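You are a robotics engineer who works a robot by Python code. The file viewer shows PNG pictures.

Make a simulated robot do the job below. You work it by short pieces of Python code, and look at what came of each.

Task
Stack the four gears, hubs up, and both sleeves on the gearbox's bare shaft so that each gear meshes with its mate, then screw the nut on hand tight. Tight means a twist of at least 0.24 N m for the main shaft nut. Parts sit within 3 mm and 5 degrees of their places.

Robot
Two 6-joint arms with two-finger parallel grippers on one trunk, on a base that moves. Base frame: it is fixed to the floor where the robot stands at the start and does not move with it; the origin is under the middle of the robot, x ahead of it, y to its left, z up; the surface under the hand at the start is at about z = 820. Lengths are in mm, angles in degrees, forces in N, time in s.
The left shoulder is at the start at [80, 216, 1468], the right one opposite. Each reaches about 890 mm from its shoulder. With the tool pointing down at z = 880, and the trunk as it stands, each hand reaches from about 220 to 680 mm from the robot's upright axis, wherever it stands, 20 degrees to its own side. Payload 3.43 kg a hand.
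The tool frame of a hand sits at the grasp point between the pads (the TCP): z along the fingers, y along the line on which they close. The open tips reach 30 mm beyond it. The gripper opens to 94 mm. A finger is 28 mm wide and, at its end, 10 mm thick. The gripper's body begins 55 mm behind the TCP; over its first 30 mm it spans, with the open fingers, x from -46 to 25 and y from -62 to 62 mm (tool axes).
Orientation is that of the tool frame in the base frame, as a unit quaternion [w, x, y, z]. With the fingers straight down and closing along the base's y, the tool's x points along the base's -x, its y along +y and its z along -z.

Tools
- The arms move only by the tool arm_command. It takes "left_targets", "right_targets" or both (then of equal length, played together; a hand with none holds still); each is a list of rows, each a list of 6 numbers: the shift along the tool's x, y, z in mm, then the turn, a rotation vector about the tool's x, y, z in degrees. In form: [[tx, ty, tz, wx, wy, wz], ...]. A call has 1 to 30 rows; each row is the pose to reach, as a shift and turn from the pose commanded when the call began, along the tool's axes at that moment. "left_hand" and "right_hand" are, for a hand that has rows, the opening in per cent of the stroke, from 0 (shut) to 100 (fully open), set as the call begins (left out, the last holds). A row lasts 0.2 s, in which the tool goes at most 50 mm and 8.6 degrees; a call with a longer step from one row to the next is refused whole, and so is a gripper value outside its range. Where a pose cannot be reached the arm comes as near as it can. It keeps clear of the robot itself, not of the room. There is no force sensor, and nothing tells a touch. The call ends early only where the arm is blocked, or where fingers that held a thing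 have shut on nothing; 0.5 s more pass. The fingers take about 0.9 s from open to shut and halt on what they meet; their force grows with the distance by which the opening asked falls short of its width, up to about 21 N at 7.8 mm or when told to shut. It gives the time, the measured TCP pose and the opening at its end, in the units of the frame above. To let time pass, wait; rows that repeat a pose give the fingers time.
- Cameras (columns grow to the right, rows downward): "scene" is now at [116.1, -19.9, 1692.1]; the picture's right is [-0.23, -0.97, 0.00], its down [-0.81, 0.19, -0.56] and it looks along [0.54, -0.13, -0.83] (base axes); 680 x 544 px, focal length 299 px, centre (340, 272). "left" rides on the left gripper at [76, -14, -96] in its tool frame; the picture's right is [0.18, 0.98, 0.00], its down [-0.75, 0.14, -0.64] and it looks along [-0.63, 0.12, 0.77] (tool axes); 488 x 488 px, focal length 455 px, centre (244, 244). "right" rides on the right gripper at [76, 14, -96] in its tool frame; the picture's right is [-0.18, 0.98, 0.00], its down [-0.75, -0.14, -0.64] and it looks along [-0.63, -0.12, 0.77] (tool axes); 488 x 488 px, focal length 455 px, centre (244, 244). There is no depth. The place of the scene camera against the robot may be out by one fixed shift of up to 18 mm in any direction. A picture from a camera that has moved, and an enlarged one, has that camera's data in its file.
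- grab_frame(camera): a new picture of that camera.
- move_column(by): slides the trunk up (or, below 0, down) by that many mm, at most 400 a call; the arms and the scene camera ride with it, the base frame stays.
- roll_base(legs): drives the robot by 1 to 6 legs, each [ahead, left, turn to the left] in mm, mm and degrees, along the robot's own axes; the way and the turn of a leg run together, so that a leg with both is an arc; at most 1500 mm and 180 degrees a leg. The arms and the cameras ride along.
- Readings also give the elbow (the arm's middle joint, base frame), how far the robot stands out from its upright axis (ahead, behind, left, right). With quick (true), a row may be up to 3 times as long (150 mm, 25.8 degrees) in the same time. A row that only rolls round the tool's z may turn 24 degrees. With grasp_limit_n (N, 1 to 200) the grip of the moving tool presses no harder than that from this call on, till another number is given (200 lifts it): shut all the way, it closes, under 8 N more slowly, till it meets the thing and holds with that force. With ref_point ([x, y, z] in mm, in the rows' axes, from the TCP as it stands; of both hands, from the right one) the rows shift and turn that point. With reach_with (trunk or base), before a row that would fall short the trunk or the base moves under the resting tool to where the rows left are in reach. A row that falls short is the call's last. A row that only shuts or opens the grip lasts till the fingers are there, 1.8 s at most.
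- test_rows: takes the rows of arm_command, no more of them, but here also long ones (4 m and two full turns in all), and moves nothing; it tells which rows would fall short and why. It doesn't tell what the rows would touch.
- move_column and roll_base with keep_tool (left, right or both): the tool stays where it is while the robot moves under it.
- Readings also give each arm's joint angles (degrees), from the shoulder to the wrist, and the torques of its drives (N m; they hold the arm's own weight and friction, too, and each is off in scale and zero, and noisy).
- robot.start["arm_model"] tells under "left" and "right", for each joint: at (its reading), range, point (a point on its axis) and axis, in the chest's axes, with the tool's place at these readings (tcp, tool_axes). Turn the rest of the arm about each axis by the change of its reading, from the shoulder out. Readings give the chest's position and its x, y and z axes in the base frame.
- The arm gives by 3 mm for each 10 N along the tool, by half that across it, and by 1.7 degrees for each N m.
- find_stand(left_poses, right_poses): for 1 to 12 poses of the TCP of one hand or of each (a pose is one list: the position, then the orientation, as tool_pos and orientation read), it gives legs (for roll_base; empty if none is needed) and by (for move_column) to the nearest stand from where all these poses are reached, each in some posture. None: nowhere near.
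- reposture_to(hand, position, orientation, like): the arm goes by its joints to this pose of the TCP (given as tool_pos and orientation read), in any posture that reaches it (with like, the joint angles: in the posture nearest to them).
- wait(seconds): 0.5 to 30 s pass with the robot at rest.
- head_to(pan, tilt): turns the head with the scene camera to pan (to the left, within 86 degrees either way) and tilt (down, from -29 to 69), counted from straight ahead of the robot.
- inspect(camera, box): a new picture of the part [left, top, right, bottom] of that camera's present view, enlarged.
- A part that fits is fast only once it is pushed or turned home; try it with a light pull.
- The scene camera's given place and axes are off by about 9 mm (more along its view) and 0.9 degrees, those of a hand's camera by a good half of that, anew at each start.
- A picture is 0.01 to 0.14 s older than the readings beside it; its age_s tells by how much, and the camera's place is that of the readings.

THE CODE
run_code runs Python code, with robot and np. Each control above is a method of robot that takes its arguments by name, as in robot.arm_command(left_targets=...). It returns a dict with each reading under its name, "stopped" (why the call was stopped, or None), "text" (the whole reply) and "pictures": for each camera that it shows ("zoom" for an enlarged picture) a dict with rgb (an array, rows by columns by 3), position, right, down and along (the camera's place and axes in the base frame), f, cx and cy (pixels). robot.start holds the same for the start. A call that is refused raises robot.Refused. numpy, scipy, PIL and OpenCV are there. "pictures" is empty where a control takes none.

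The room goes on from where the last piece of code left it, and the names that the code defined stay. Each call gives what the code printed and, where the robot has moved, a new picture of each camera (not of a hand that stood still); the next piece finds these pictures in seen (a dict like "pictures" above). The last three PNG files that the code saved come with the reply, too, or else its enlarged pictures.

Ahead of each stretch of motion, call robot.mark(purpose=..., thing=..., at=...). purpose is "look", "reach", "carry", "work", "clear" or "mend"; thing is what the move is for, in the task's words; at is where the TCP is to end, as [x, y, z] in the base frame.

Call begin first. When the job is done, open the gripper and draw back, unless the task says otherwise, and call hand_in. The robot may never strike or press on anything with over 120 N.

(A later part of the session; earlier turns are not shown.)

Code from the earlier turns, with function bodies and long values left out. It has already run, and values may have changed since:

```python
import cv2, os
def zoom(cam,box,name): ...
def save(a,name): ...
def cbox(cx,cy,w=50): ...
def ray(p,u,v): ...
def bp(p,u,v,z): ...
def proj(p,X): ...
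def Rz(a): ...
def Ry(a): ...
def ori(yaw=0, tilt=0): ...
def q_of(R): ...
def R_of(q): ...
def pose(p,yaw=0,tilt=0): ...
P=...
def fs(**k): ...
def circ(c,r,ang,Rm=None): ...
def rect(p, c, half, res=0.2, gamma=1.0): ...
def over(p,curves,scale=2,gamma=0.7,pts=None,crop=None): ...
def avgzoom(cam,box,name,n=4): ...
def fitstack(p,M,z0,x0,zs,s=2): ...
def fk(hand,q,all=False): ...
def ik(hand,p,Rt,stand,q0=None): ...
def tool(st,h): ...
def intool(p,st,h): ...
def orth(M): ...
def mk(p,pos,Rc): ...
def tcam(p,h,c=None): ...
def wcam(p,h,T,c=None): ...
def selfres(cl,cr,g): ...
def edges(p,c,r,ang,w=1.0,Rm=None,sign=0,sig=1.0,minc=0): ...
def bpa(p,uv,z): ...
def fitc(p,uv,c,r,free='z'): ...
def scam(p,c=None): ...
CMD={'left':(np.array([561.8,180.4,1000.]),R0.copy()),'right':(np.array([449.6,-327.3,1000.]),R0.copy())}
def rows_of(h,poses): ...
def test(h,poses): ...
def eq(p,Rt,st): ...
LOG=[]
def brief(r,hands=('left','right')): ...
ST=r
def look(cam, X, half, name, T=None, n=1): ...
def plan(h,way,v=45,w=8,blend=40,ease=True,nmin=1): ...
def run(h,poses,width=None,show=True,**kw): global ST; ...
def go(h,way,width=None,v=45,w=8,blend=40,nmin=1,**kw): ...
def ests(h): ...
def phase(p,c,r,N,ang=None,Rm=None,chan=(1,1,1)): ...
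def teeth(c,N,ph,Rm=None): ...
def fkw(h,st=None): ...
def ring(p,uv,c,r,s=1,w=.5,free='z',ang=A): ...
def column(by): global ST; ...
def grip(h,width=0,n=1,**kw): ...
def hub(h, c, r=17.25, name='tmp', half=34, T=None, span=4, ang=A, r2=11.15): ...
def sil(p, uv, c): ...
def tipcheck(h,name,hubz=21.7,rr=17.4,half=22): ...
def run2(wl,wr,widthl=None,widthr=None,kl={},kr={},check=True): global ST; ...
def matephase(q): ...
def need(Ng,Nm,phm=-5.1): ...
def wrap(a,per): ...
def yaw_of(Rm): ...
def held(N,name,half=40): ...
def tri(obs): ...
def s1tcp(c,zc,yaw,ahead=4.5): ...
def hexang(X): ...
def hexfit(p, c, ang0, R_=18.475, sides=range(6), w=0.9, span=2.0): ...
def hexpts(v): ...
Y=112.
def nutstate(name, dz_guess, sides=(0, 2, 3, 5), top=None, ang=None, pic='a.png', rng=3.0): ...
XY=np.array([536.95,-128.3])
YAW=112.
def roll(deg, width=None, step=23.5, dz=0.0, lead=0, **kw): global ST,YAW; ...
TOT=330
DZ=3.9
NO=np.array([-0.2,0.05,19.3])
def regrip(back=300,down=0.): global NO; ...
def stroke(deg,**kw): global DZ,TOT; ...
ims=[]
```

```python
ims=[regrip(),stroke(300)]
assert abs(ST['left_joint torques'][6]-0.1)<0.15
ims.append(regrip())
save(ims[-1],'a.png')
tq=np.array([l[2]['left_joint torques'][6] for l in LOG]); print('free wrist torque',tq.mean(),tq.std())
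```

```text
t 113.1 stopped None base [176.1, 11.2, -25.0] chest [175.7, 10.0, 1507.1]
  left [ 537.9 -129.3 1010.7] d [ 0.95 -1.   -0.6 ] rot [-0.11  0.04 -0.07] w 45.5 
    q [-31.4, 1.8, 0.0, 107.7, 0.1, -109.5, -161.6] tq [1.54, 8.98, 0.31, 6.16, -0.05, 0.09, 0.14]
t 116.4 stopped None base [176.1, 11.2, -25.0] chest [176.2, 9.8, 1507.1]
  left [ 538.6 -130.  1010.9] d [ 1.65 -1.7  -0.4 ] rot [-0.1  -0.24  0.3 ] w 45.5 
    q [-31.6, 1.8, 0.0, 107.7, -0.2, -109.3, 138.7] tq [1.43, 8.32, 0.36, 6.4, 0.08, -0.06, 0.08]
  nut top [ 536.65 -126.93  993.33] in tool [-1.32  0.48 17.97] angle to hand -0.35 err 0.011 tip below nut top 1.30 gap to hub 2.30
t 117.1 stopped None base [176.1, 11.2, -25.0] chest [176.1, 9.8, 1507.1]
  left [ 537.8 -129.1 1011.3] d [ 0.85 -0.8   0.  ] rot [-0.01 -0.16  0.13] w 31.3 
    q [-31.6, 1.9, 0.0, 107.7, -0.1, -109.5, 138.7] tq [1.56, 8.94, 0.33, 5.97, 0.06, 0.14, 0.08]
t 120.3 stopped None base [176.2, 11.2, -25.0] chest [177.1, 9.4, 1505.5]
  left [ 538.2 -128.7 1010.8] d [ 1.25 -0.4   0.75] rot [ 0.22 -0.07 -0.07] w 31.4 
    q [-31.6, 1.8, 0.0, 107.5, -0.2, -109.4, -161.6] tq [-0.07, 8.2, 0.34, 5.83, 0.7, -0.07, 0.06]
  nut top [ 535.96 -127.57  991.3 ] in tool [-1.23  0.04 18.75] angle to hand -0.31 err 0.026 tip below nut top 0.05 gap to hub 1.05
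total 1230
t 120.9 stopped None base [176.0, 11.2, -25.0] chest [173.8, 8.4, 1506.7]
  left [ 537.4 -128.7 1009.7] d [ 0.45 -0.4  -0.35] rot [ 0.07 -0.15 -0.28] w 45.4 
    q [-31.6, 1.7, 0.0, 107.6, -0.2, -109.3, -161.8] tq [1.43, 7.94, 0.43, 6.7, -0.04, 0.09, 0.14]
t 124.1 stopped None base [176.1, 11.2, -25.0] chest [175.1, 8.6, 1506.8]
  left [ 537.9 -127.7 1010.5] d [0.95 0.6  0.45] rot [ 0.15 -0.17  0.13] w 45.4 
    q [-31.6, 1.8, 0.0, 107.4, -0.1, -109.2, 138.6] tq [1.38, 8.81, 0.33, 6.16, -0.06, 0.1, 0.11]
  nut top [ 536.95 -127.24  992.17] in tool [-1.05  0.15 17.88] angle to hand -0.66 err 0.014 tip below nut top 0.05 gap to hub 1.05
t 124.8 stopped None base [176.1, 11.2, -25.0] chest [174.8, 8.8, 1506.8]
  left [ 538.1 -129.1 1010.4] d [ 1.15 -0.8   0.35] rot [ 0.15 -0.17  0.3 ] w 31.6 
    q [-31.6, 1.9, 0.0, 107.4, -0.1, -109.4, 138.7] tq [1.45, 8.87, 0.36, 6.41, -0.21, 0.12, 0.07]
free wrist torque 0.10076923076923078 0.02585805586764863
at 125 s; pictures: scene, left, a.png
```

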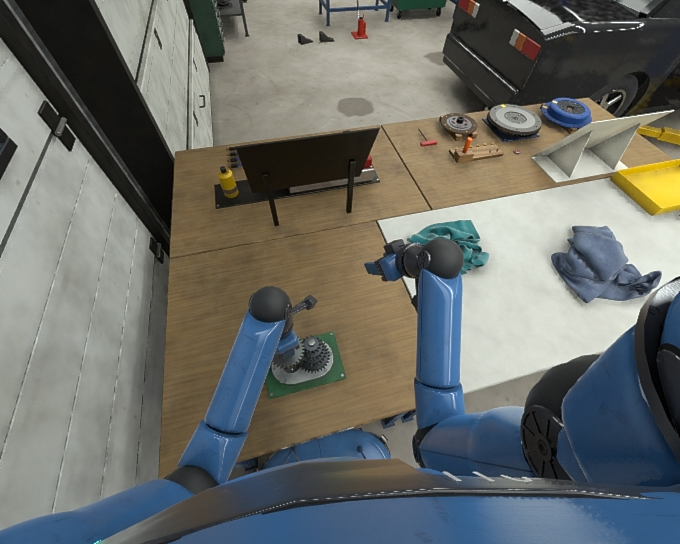

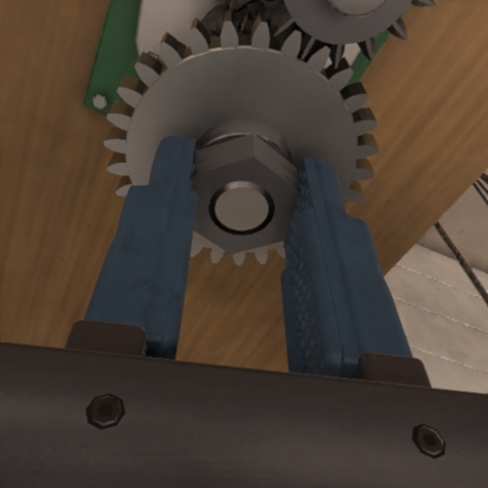

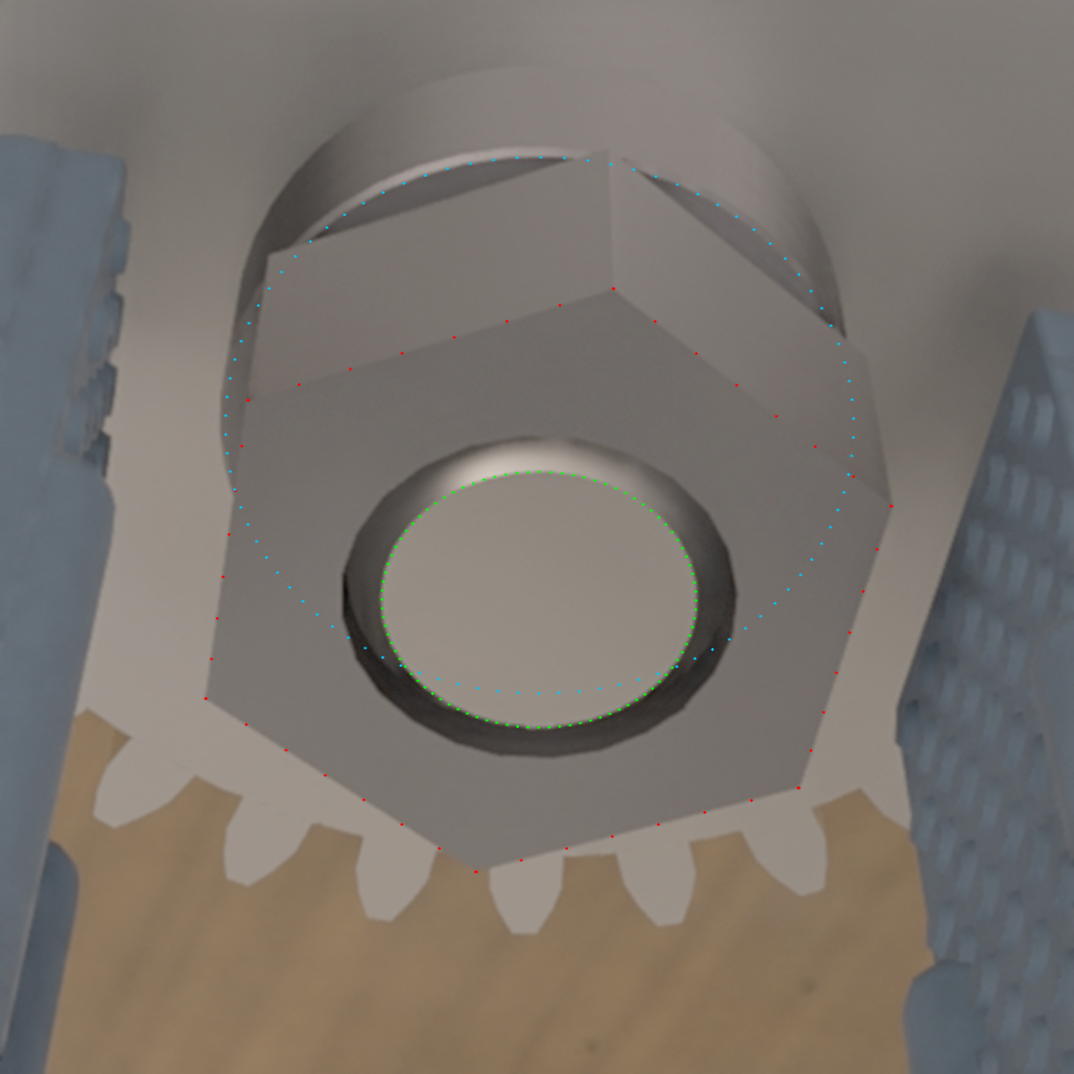

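```python
def twist(): return 0.10-ST['left_joint torques'][6]
im=stroke(190); print('twist',twist())
while abs(twist())<0.10 and YAW>-212:
    im=stroke(14); print('twist',twist())
save(im,'a.png')
```

```text
t 127.2 stopped None base [176.2, 11.2, -25.0] chest [176.3, 11.0, 1505.6]
  left [ 539.1 -127.9 1009.4] d [2.15 0.4  0.14] rot [-0.16  0.03 -0.14] w 31.6 
    q [-31.4, 1.6, 0.0, 107.5, 0.1, -109.1, -51.8] tq [0.59, 9.35, 0.34, 6.0, 0.63, 0.1, 0.03]
  nut top [ 536.69 -129.32  990.71] in tool [-1.05  0.07 18.55] angle to hand -0.62 err 0.018 tip below nut top -0.74 gap to hub 0.26
total 1420
twist 0.07
t 127.7 stopped None base [176.1, 11.2, -25.0] chest [176.3, 10.9, 1505.6]
  left [ 539.2 -128.  1009.4] d [2.25 0.3  0.2 ] rot [-0.1  -0.06  0.31] w 31.4 
    q [-31.4, 1.7, 0.0, 107.5, 0.0, -109.2, -65.4] tq [0.29, 9.29, 0.42, 6.08, 0.56, 0.22, -0.08]
  nut top [ 536.46 -129.2   990.63] in tool [-1.02  0.07 18.57] angle to hand -0.40 err 0.013 tip below nut top -0.80 gap to hub 0.20
total 1434
twist 0.18
at 128 s; pictures: scene, left, a.png
```

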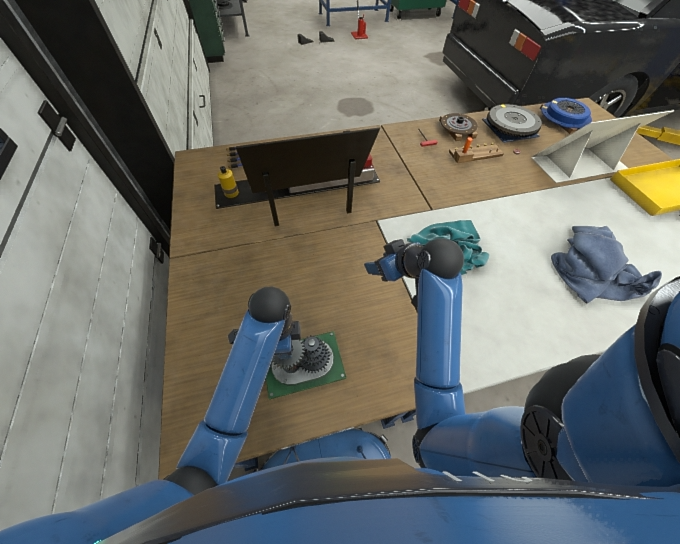

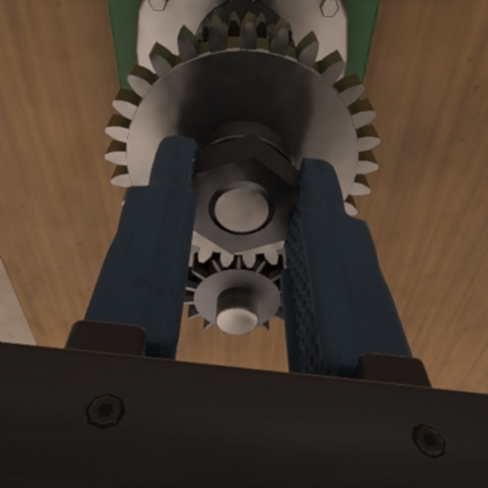

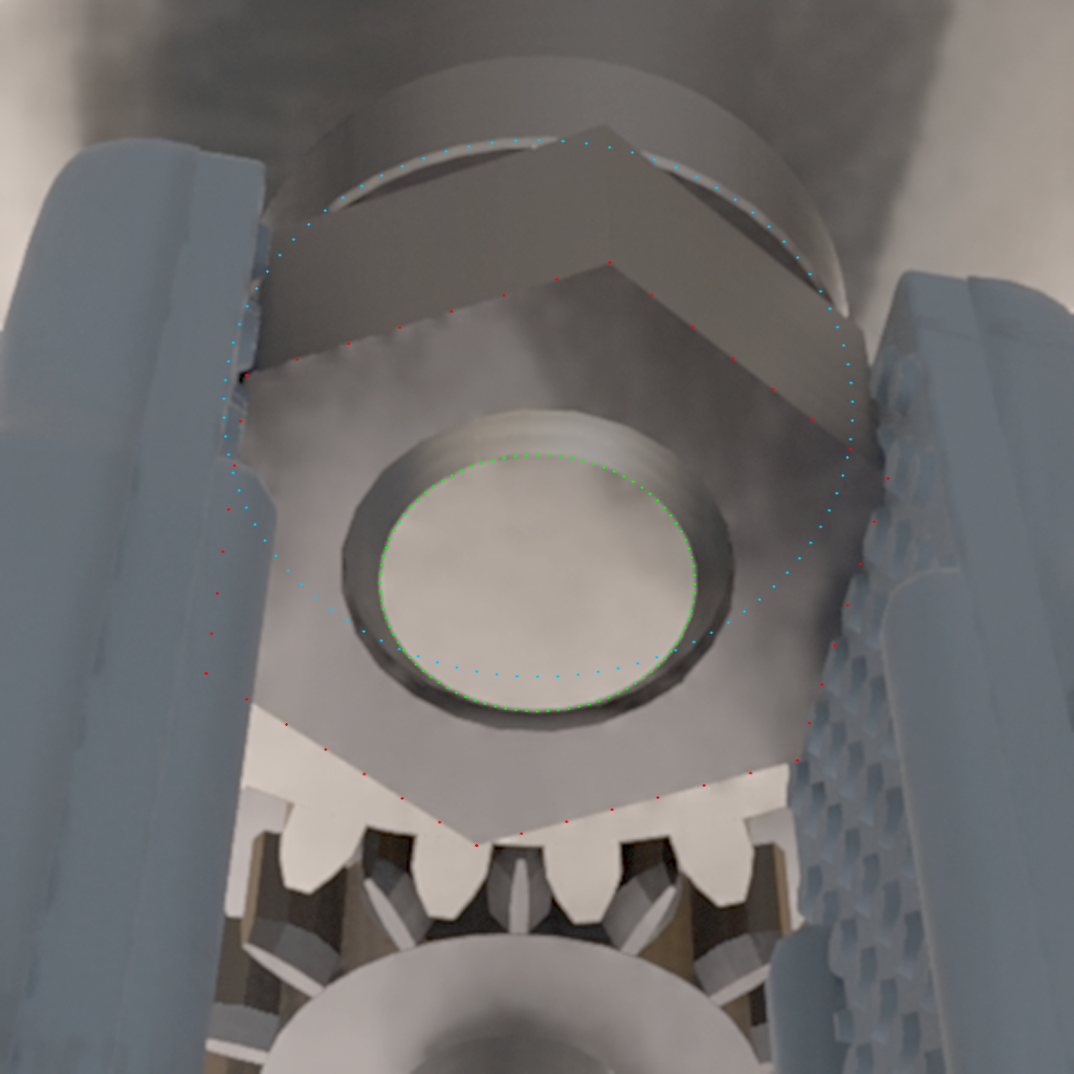

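```python
for i in range(5):
    roll(10); TOT+=10
    v,DZ,im=nutstate('Nt',DZ,pic=None,rng=1); print('total',TOT,'twist',twist())
    if twist()>=0.38 or wrap(v[3]-YAW,60)>3: break
save(im,'a.png')
```

```text
t 128.2 stopped None base [176.1, 11.2, -25.0] chest [176.2, 11.0, 1505.6]
  left [ 539.3 -128.2 1009.3] d [2.35 0.1  0.1 ] rot [0.   0.   0.41] w 31.4 
    q [-31.4, 1.8, 0.0, 107.4, 0.0, -109.2, -75.3] tq [0.14, 8.97, 0.4, 6.34, 0.54, 0.4, -0.18]
  nut top [ 536.32 -129.14  990.51] in tool [-1.04  0.1  18.69] angle to hand -0.08 err 0.016 tip below nut top -0.80 gap to hub 0.20
total 1444 twist 0.28
t 128.8 stopped None base [176.1, 11.2, -25.0] chest [176.2, 10.9, 1505.6]
  left [ 539.2 -128.4 1009.3] d [ 2.25 -0.1   0.1 ] rot [0.07 0.15 0.54] w 31.4 
    q [-31.4, 1.8, 0.0, 107.4, 0.0, -109.2, -85.2] tq [0.04, 9.32, 0.3, 6.14, 0.58, 0.24, -0.28]
  nut top [ 536.28 -128.92  990.54] in tool [-0.91  0.08 18.66] angle to hand 0.28 err 0.016 tip below nut top -0.90 gap to hub 0.10
total 1454 twist 0.38
at 129 s; pictures: scene, left, a.png
```

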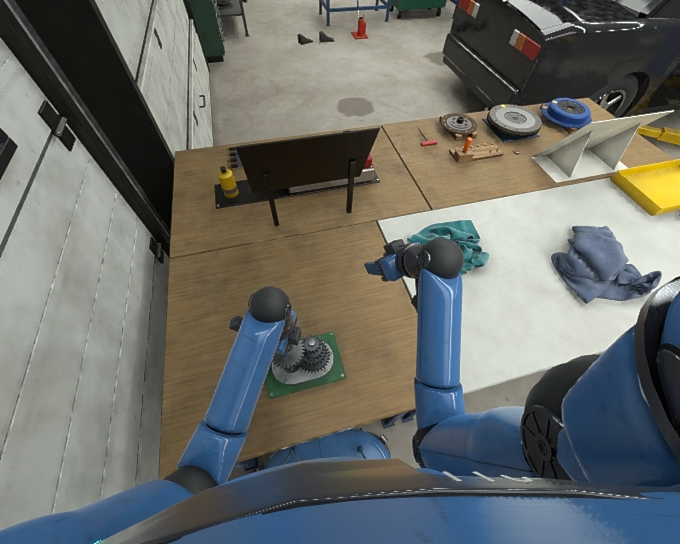

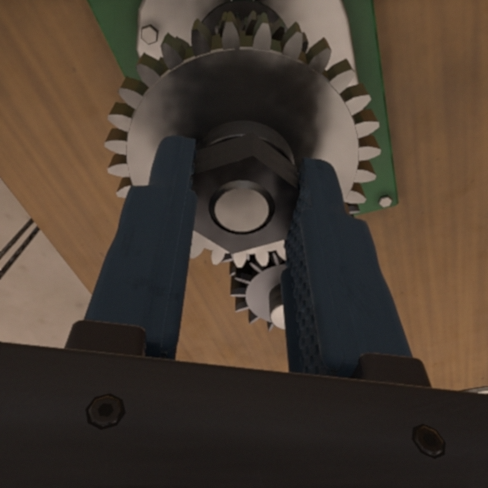

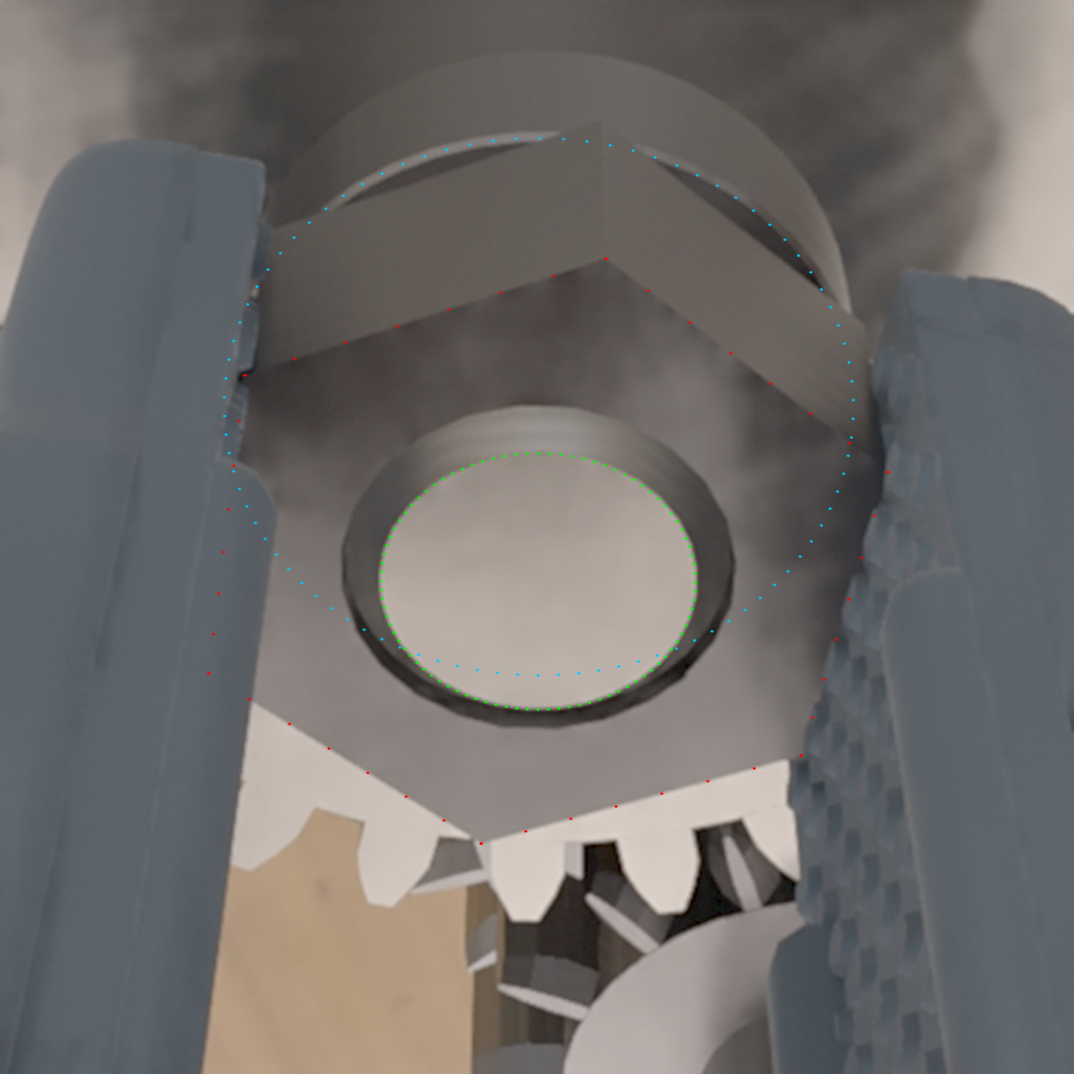

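```python
END=[610,40,1036]
robot.mark(purpose='clear',thing='nut',at=END)
grip('left',52)
v,dz,im=nutstate('Nf',DZ,top=991,pic='b.png',rng=1)
assert abs(wrap(v[3]-YAW,60))<3
ps=plan('left',[([*XY,1034],ori(YAW)),(END,ori(-115))],blend=5,v=35); t=test('left',ps); print(t,np.array([p for p,_ in ps])); assert 'every row' in t
top=(np.array([*XY,1031.]),ori(YAW)); sv=CMD['left']; CMD['left']=top; rest=plan('left',[(END,ori(-115))],v=40); CMD['left']=sv
run('left',[(np.array([*XY,1020.]),ori(YAW)),top]+rest)
q=look('scene',[532,-145,930],75,'box_8',n=2); save(over(q,[],2,.55),'a.png')
p=look('left',[530,-145,925],85,'final_L',CMD['left'],n=2)
save(over(p,[circ([*P['sh'],z],1.5*n+3,np.arange(0,140,3.)) for z,n in zip((870.6,912.6,934.6,966.6),(14,19,24,29))],2.4,.5),'c.png')
```

```text
t 129.7 stopped None base [176.1, 11.1, -25.0] chest [174.9, 9.7, 1505.9]
  left [ 538.3 -130.  1009.6] d [ 1.35 -1.7   0.4 ] rot [0.   0.   0.07] w 51.2 
    q [-31.5, 1.8, 0.0, 107.3, 0.0, -109.2, -85.6] tq [1.47, 8.53, 0.47, 6.38, -0.04, -0.04, 0.07]
  nut top [ 537.   -127.52  990.94] in tool [ 0.52 -0.59 18.26] angle to hand 0.86 err 0.019 tip below nut top -0.90 gap to hub 0.10
every row is in reach [[ 536.95 -128.3  1024.91]
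 [ 546.22 -106.95 1034.25]
 [ 558.72  -78.14 1034.6 ]
 [ 571.23  -49.33 1034.94]
 [ 583.74  -20.51 1035.28]
 [ 596.24    8.3  1035.62]
 [ 605.62   29.91 1035.88]
 [ 610.     40.   1036.  ]]
t 131.6 stopped None base [176.1, 11.2, -25.0] chest [175.1, 9.9, 1505.9]
  left [ 611.1   39.6 1034.7] d [ 1.1 -0.4 -1.3] rot [0.19 0.12 0.25] w 51.2 
    q [-0.8, -6.0, 0.0, 120.7, -0.1, -114.8, -89.2] tq [1.42, 5.07, 0.39, 5.92, -0.12, 0.05, 0.07]
at 132 s; pictures: scene, left, b.png, a.png, c.png
```

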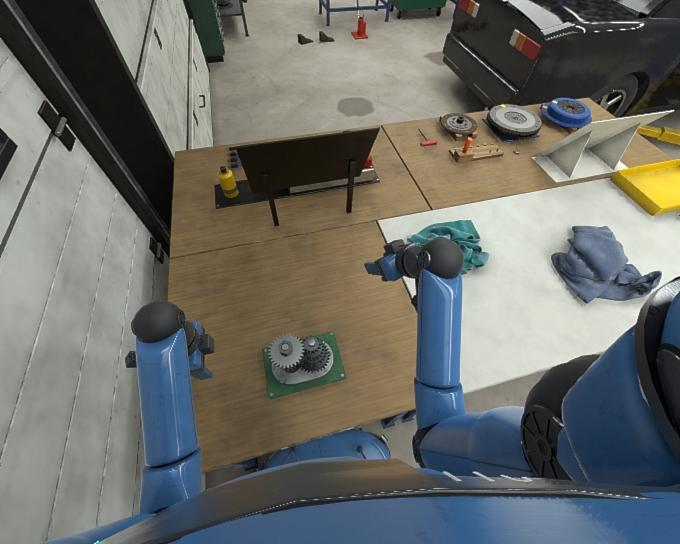

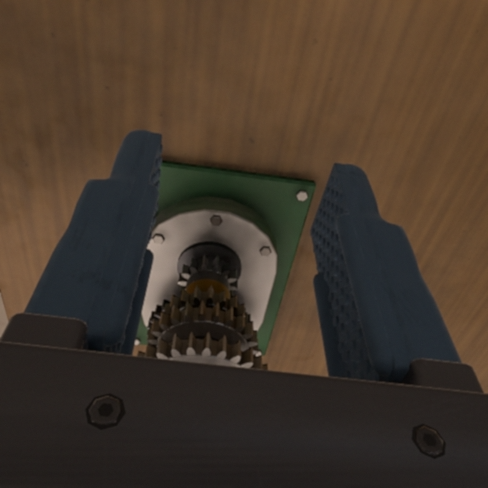

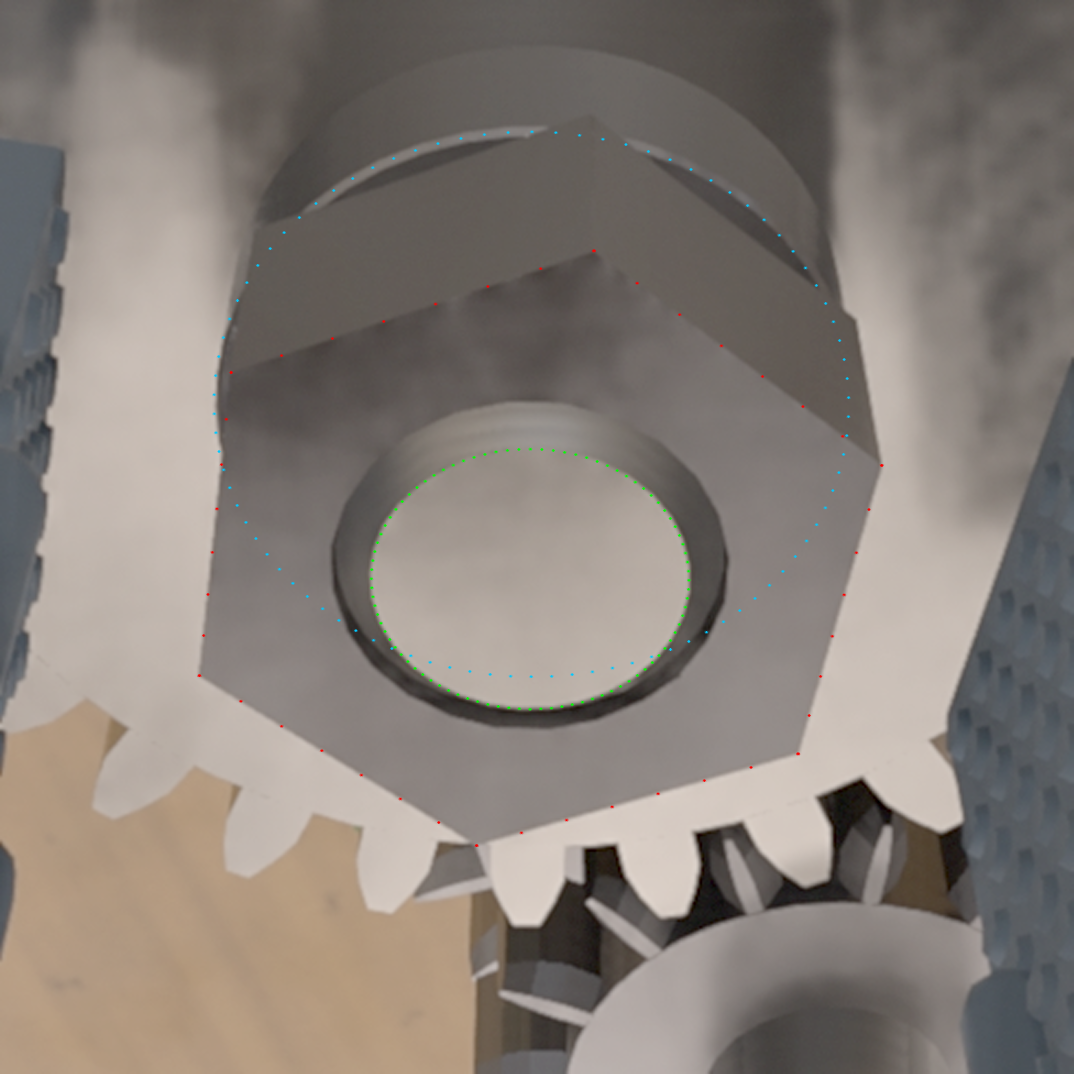

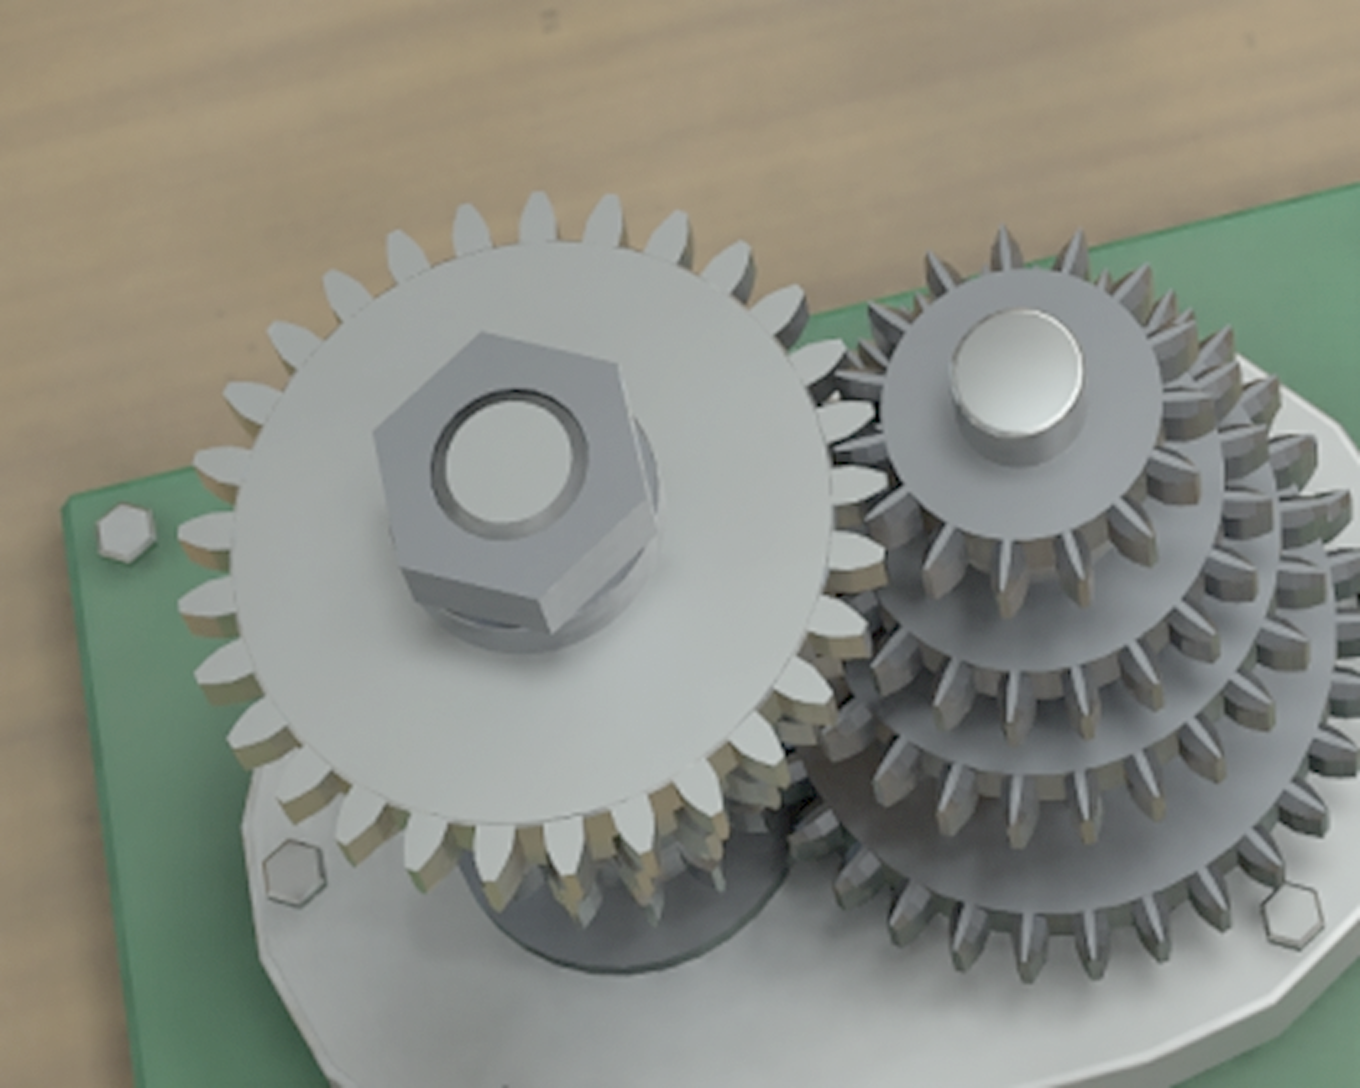

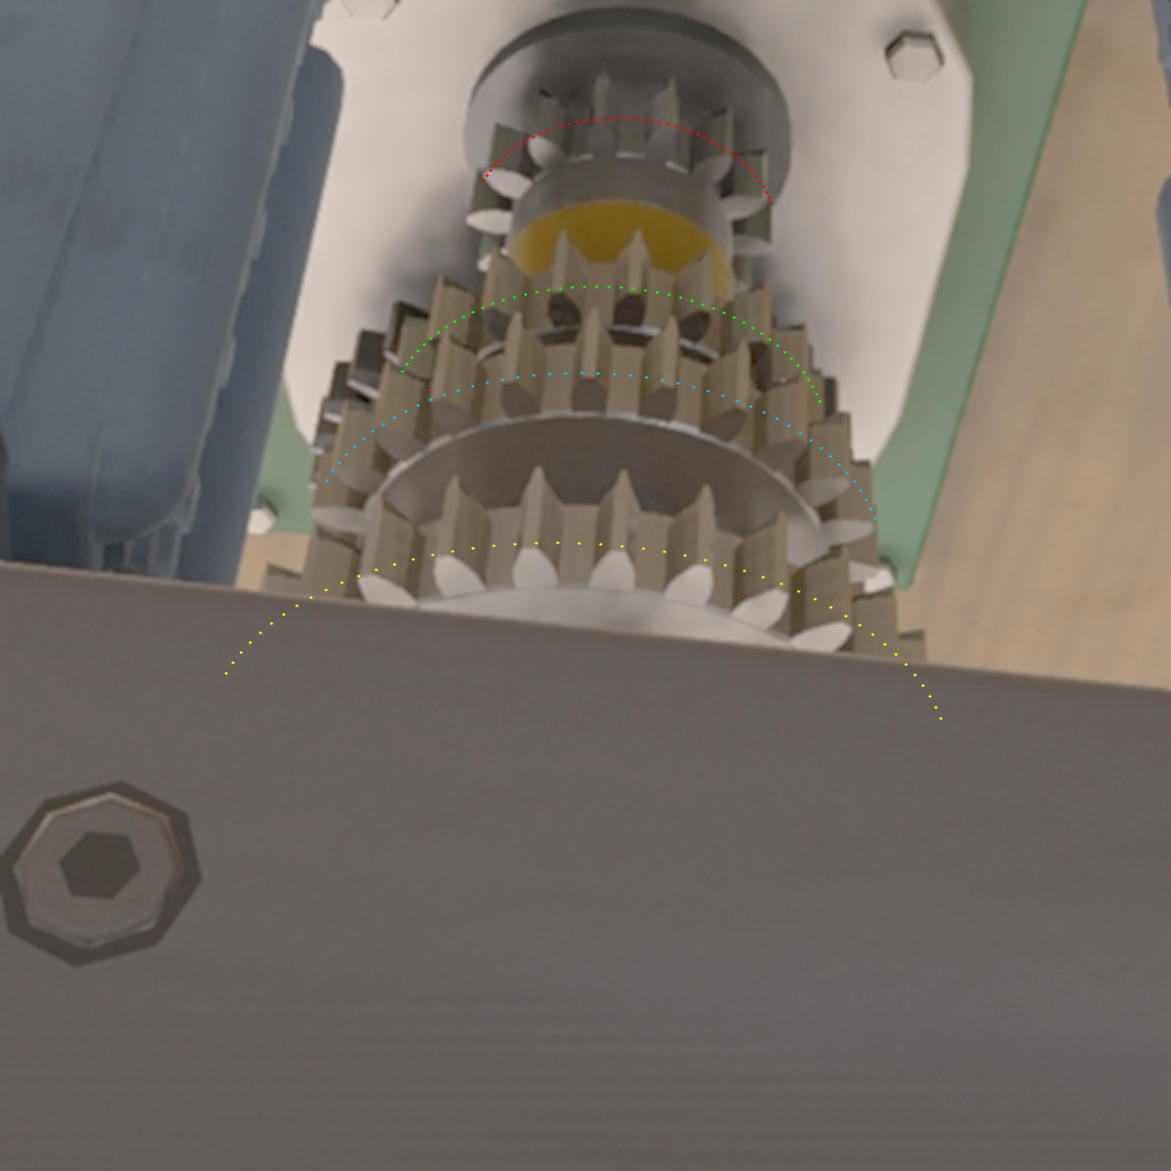

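Request:
hand_in()

```text
Handed in.
```

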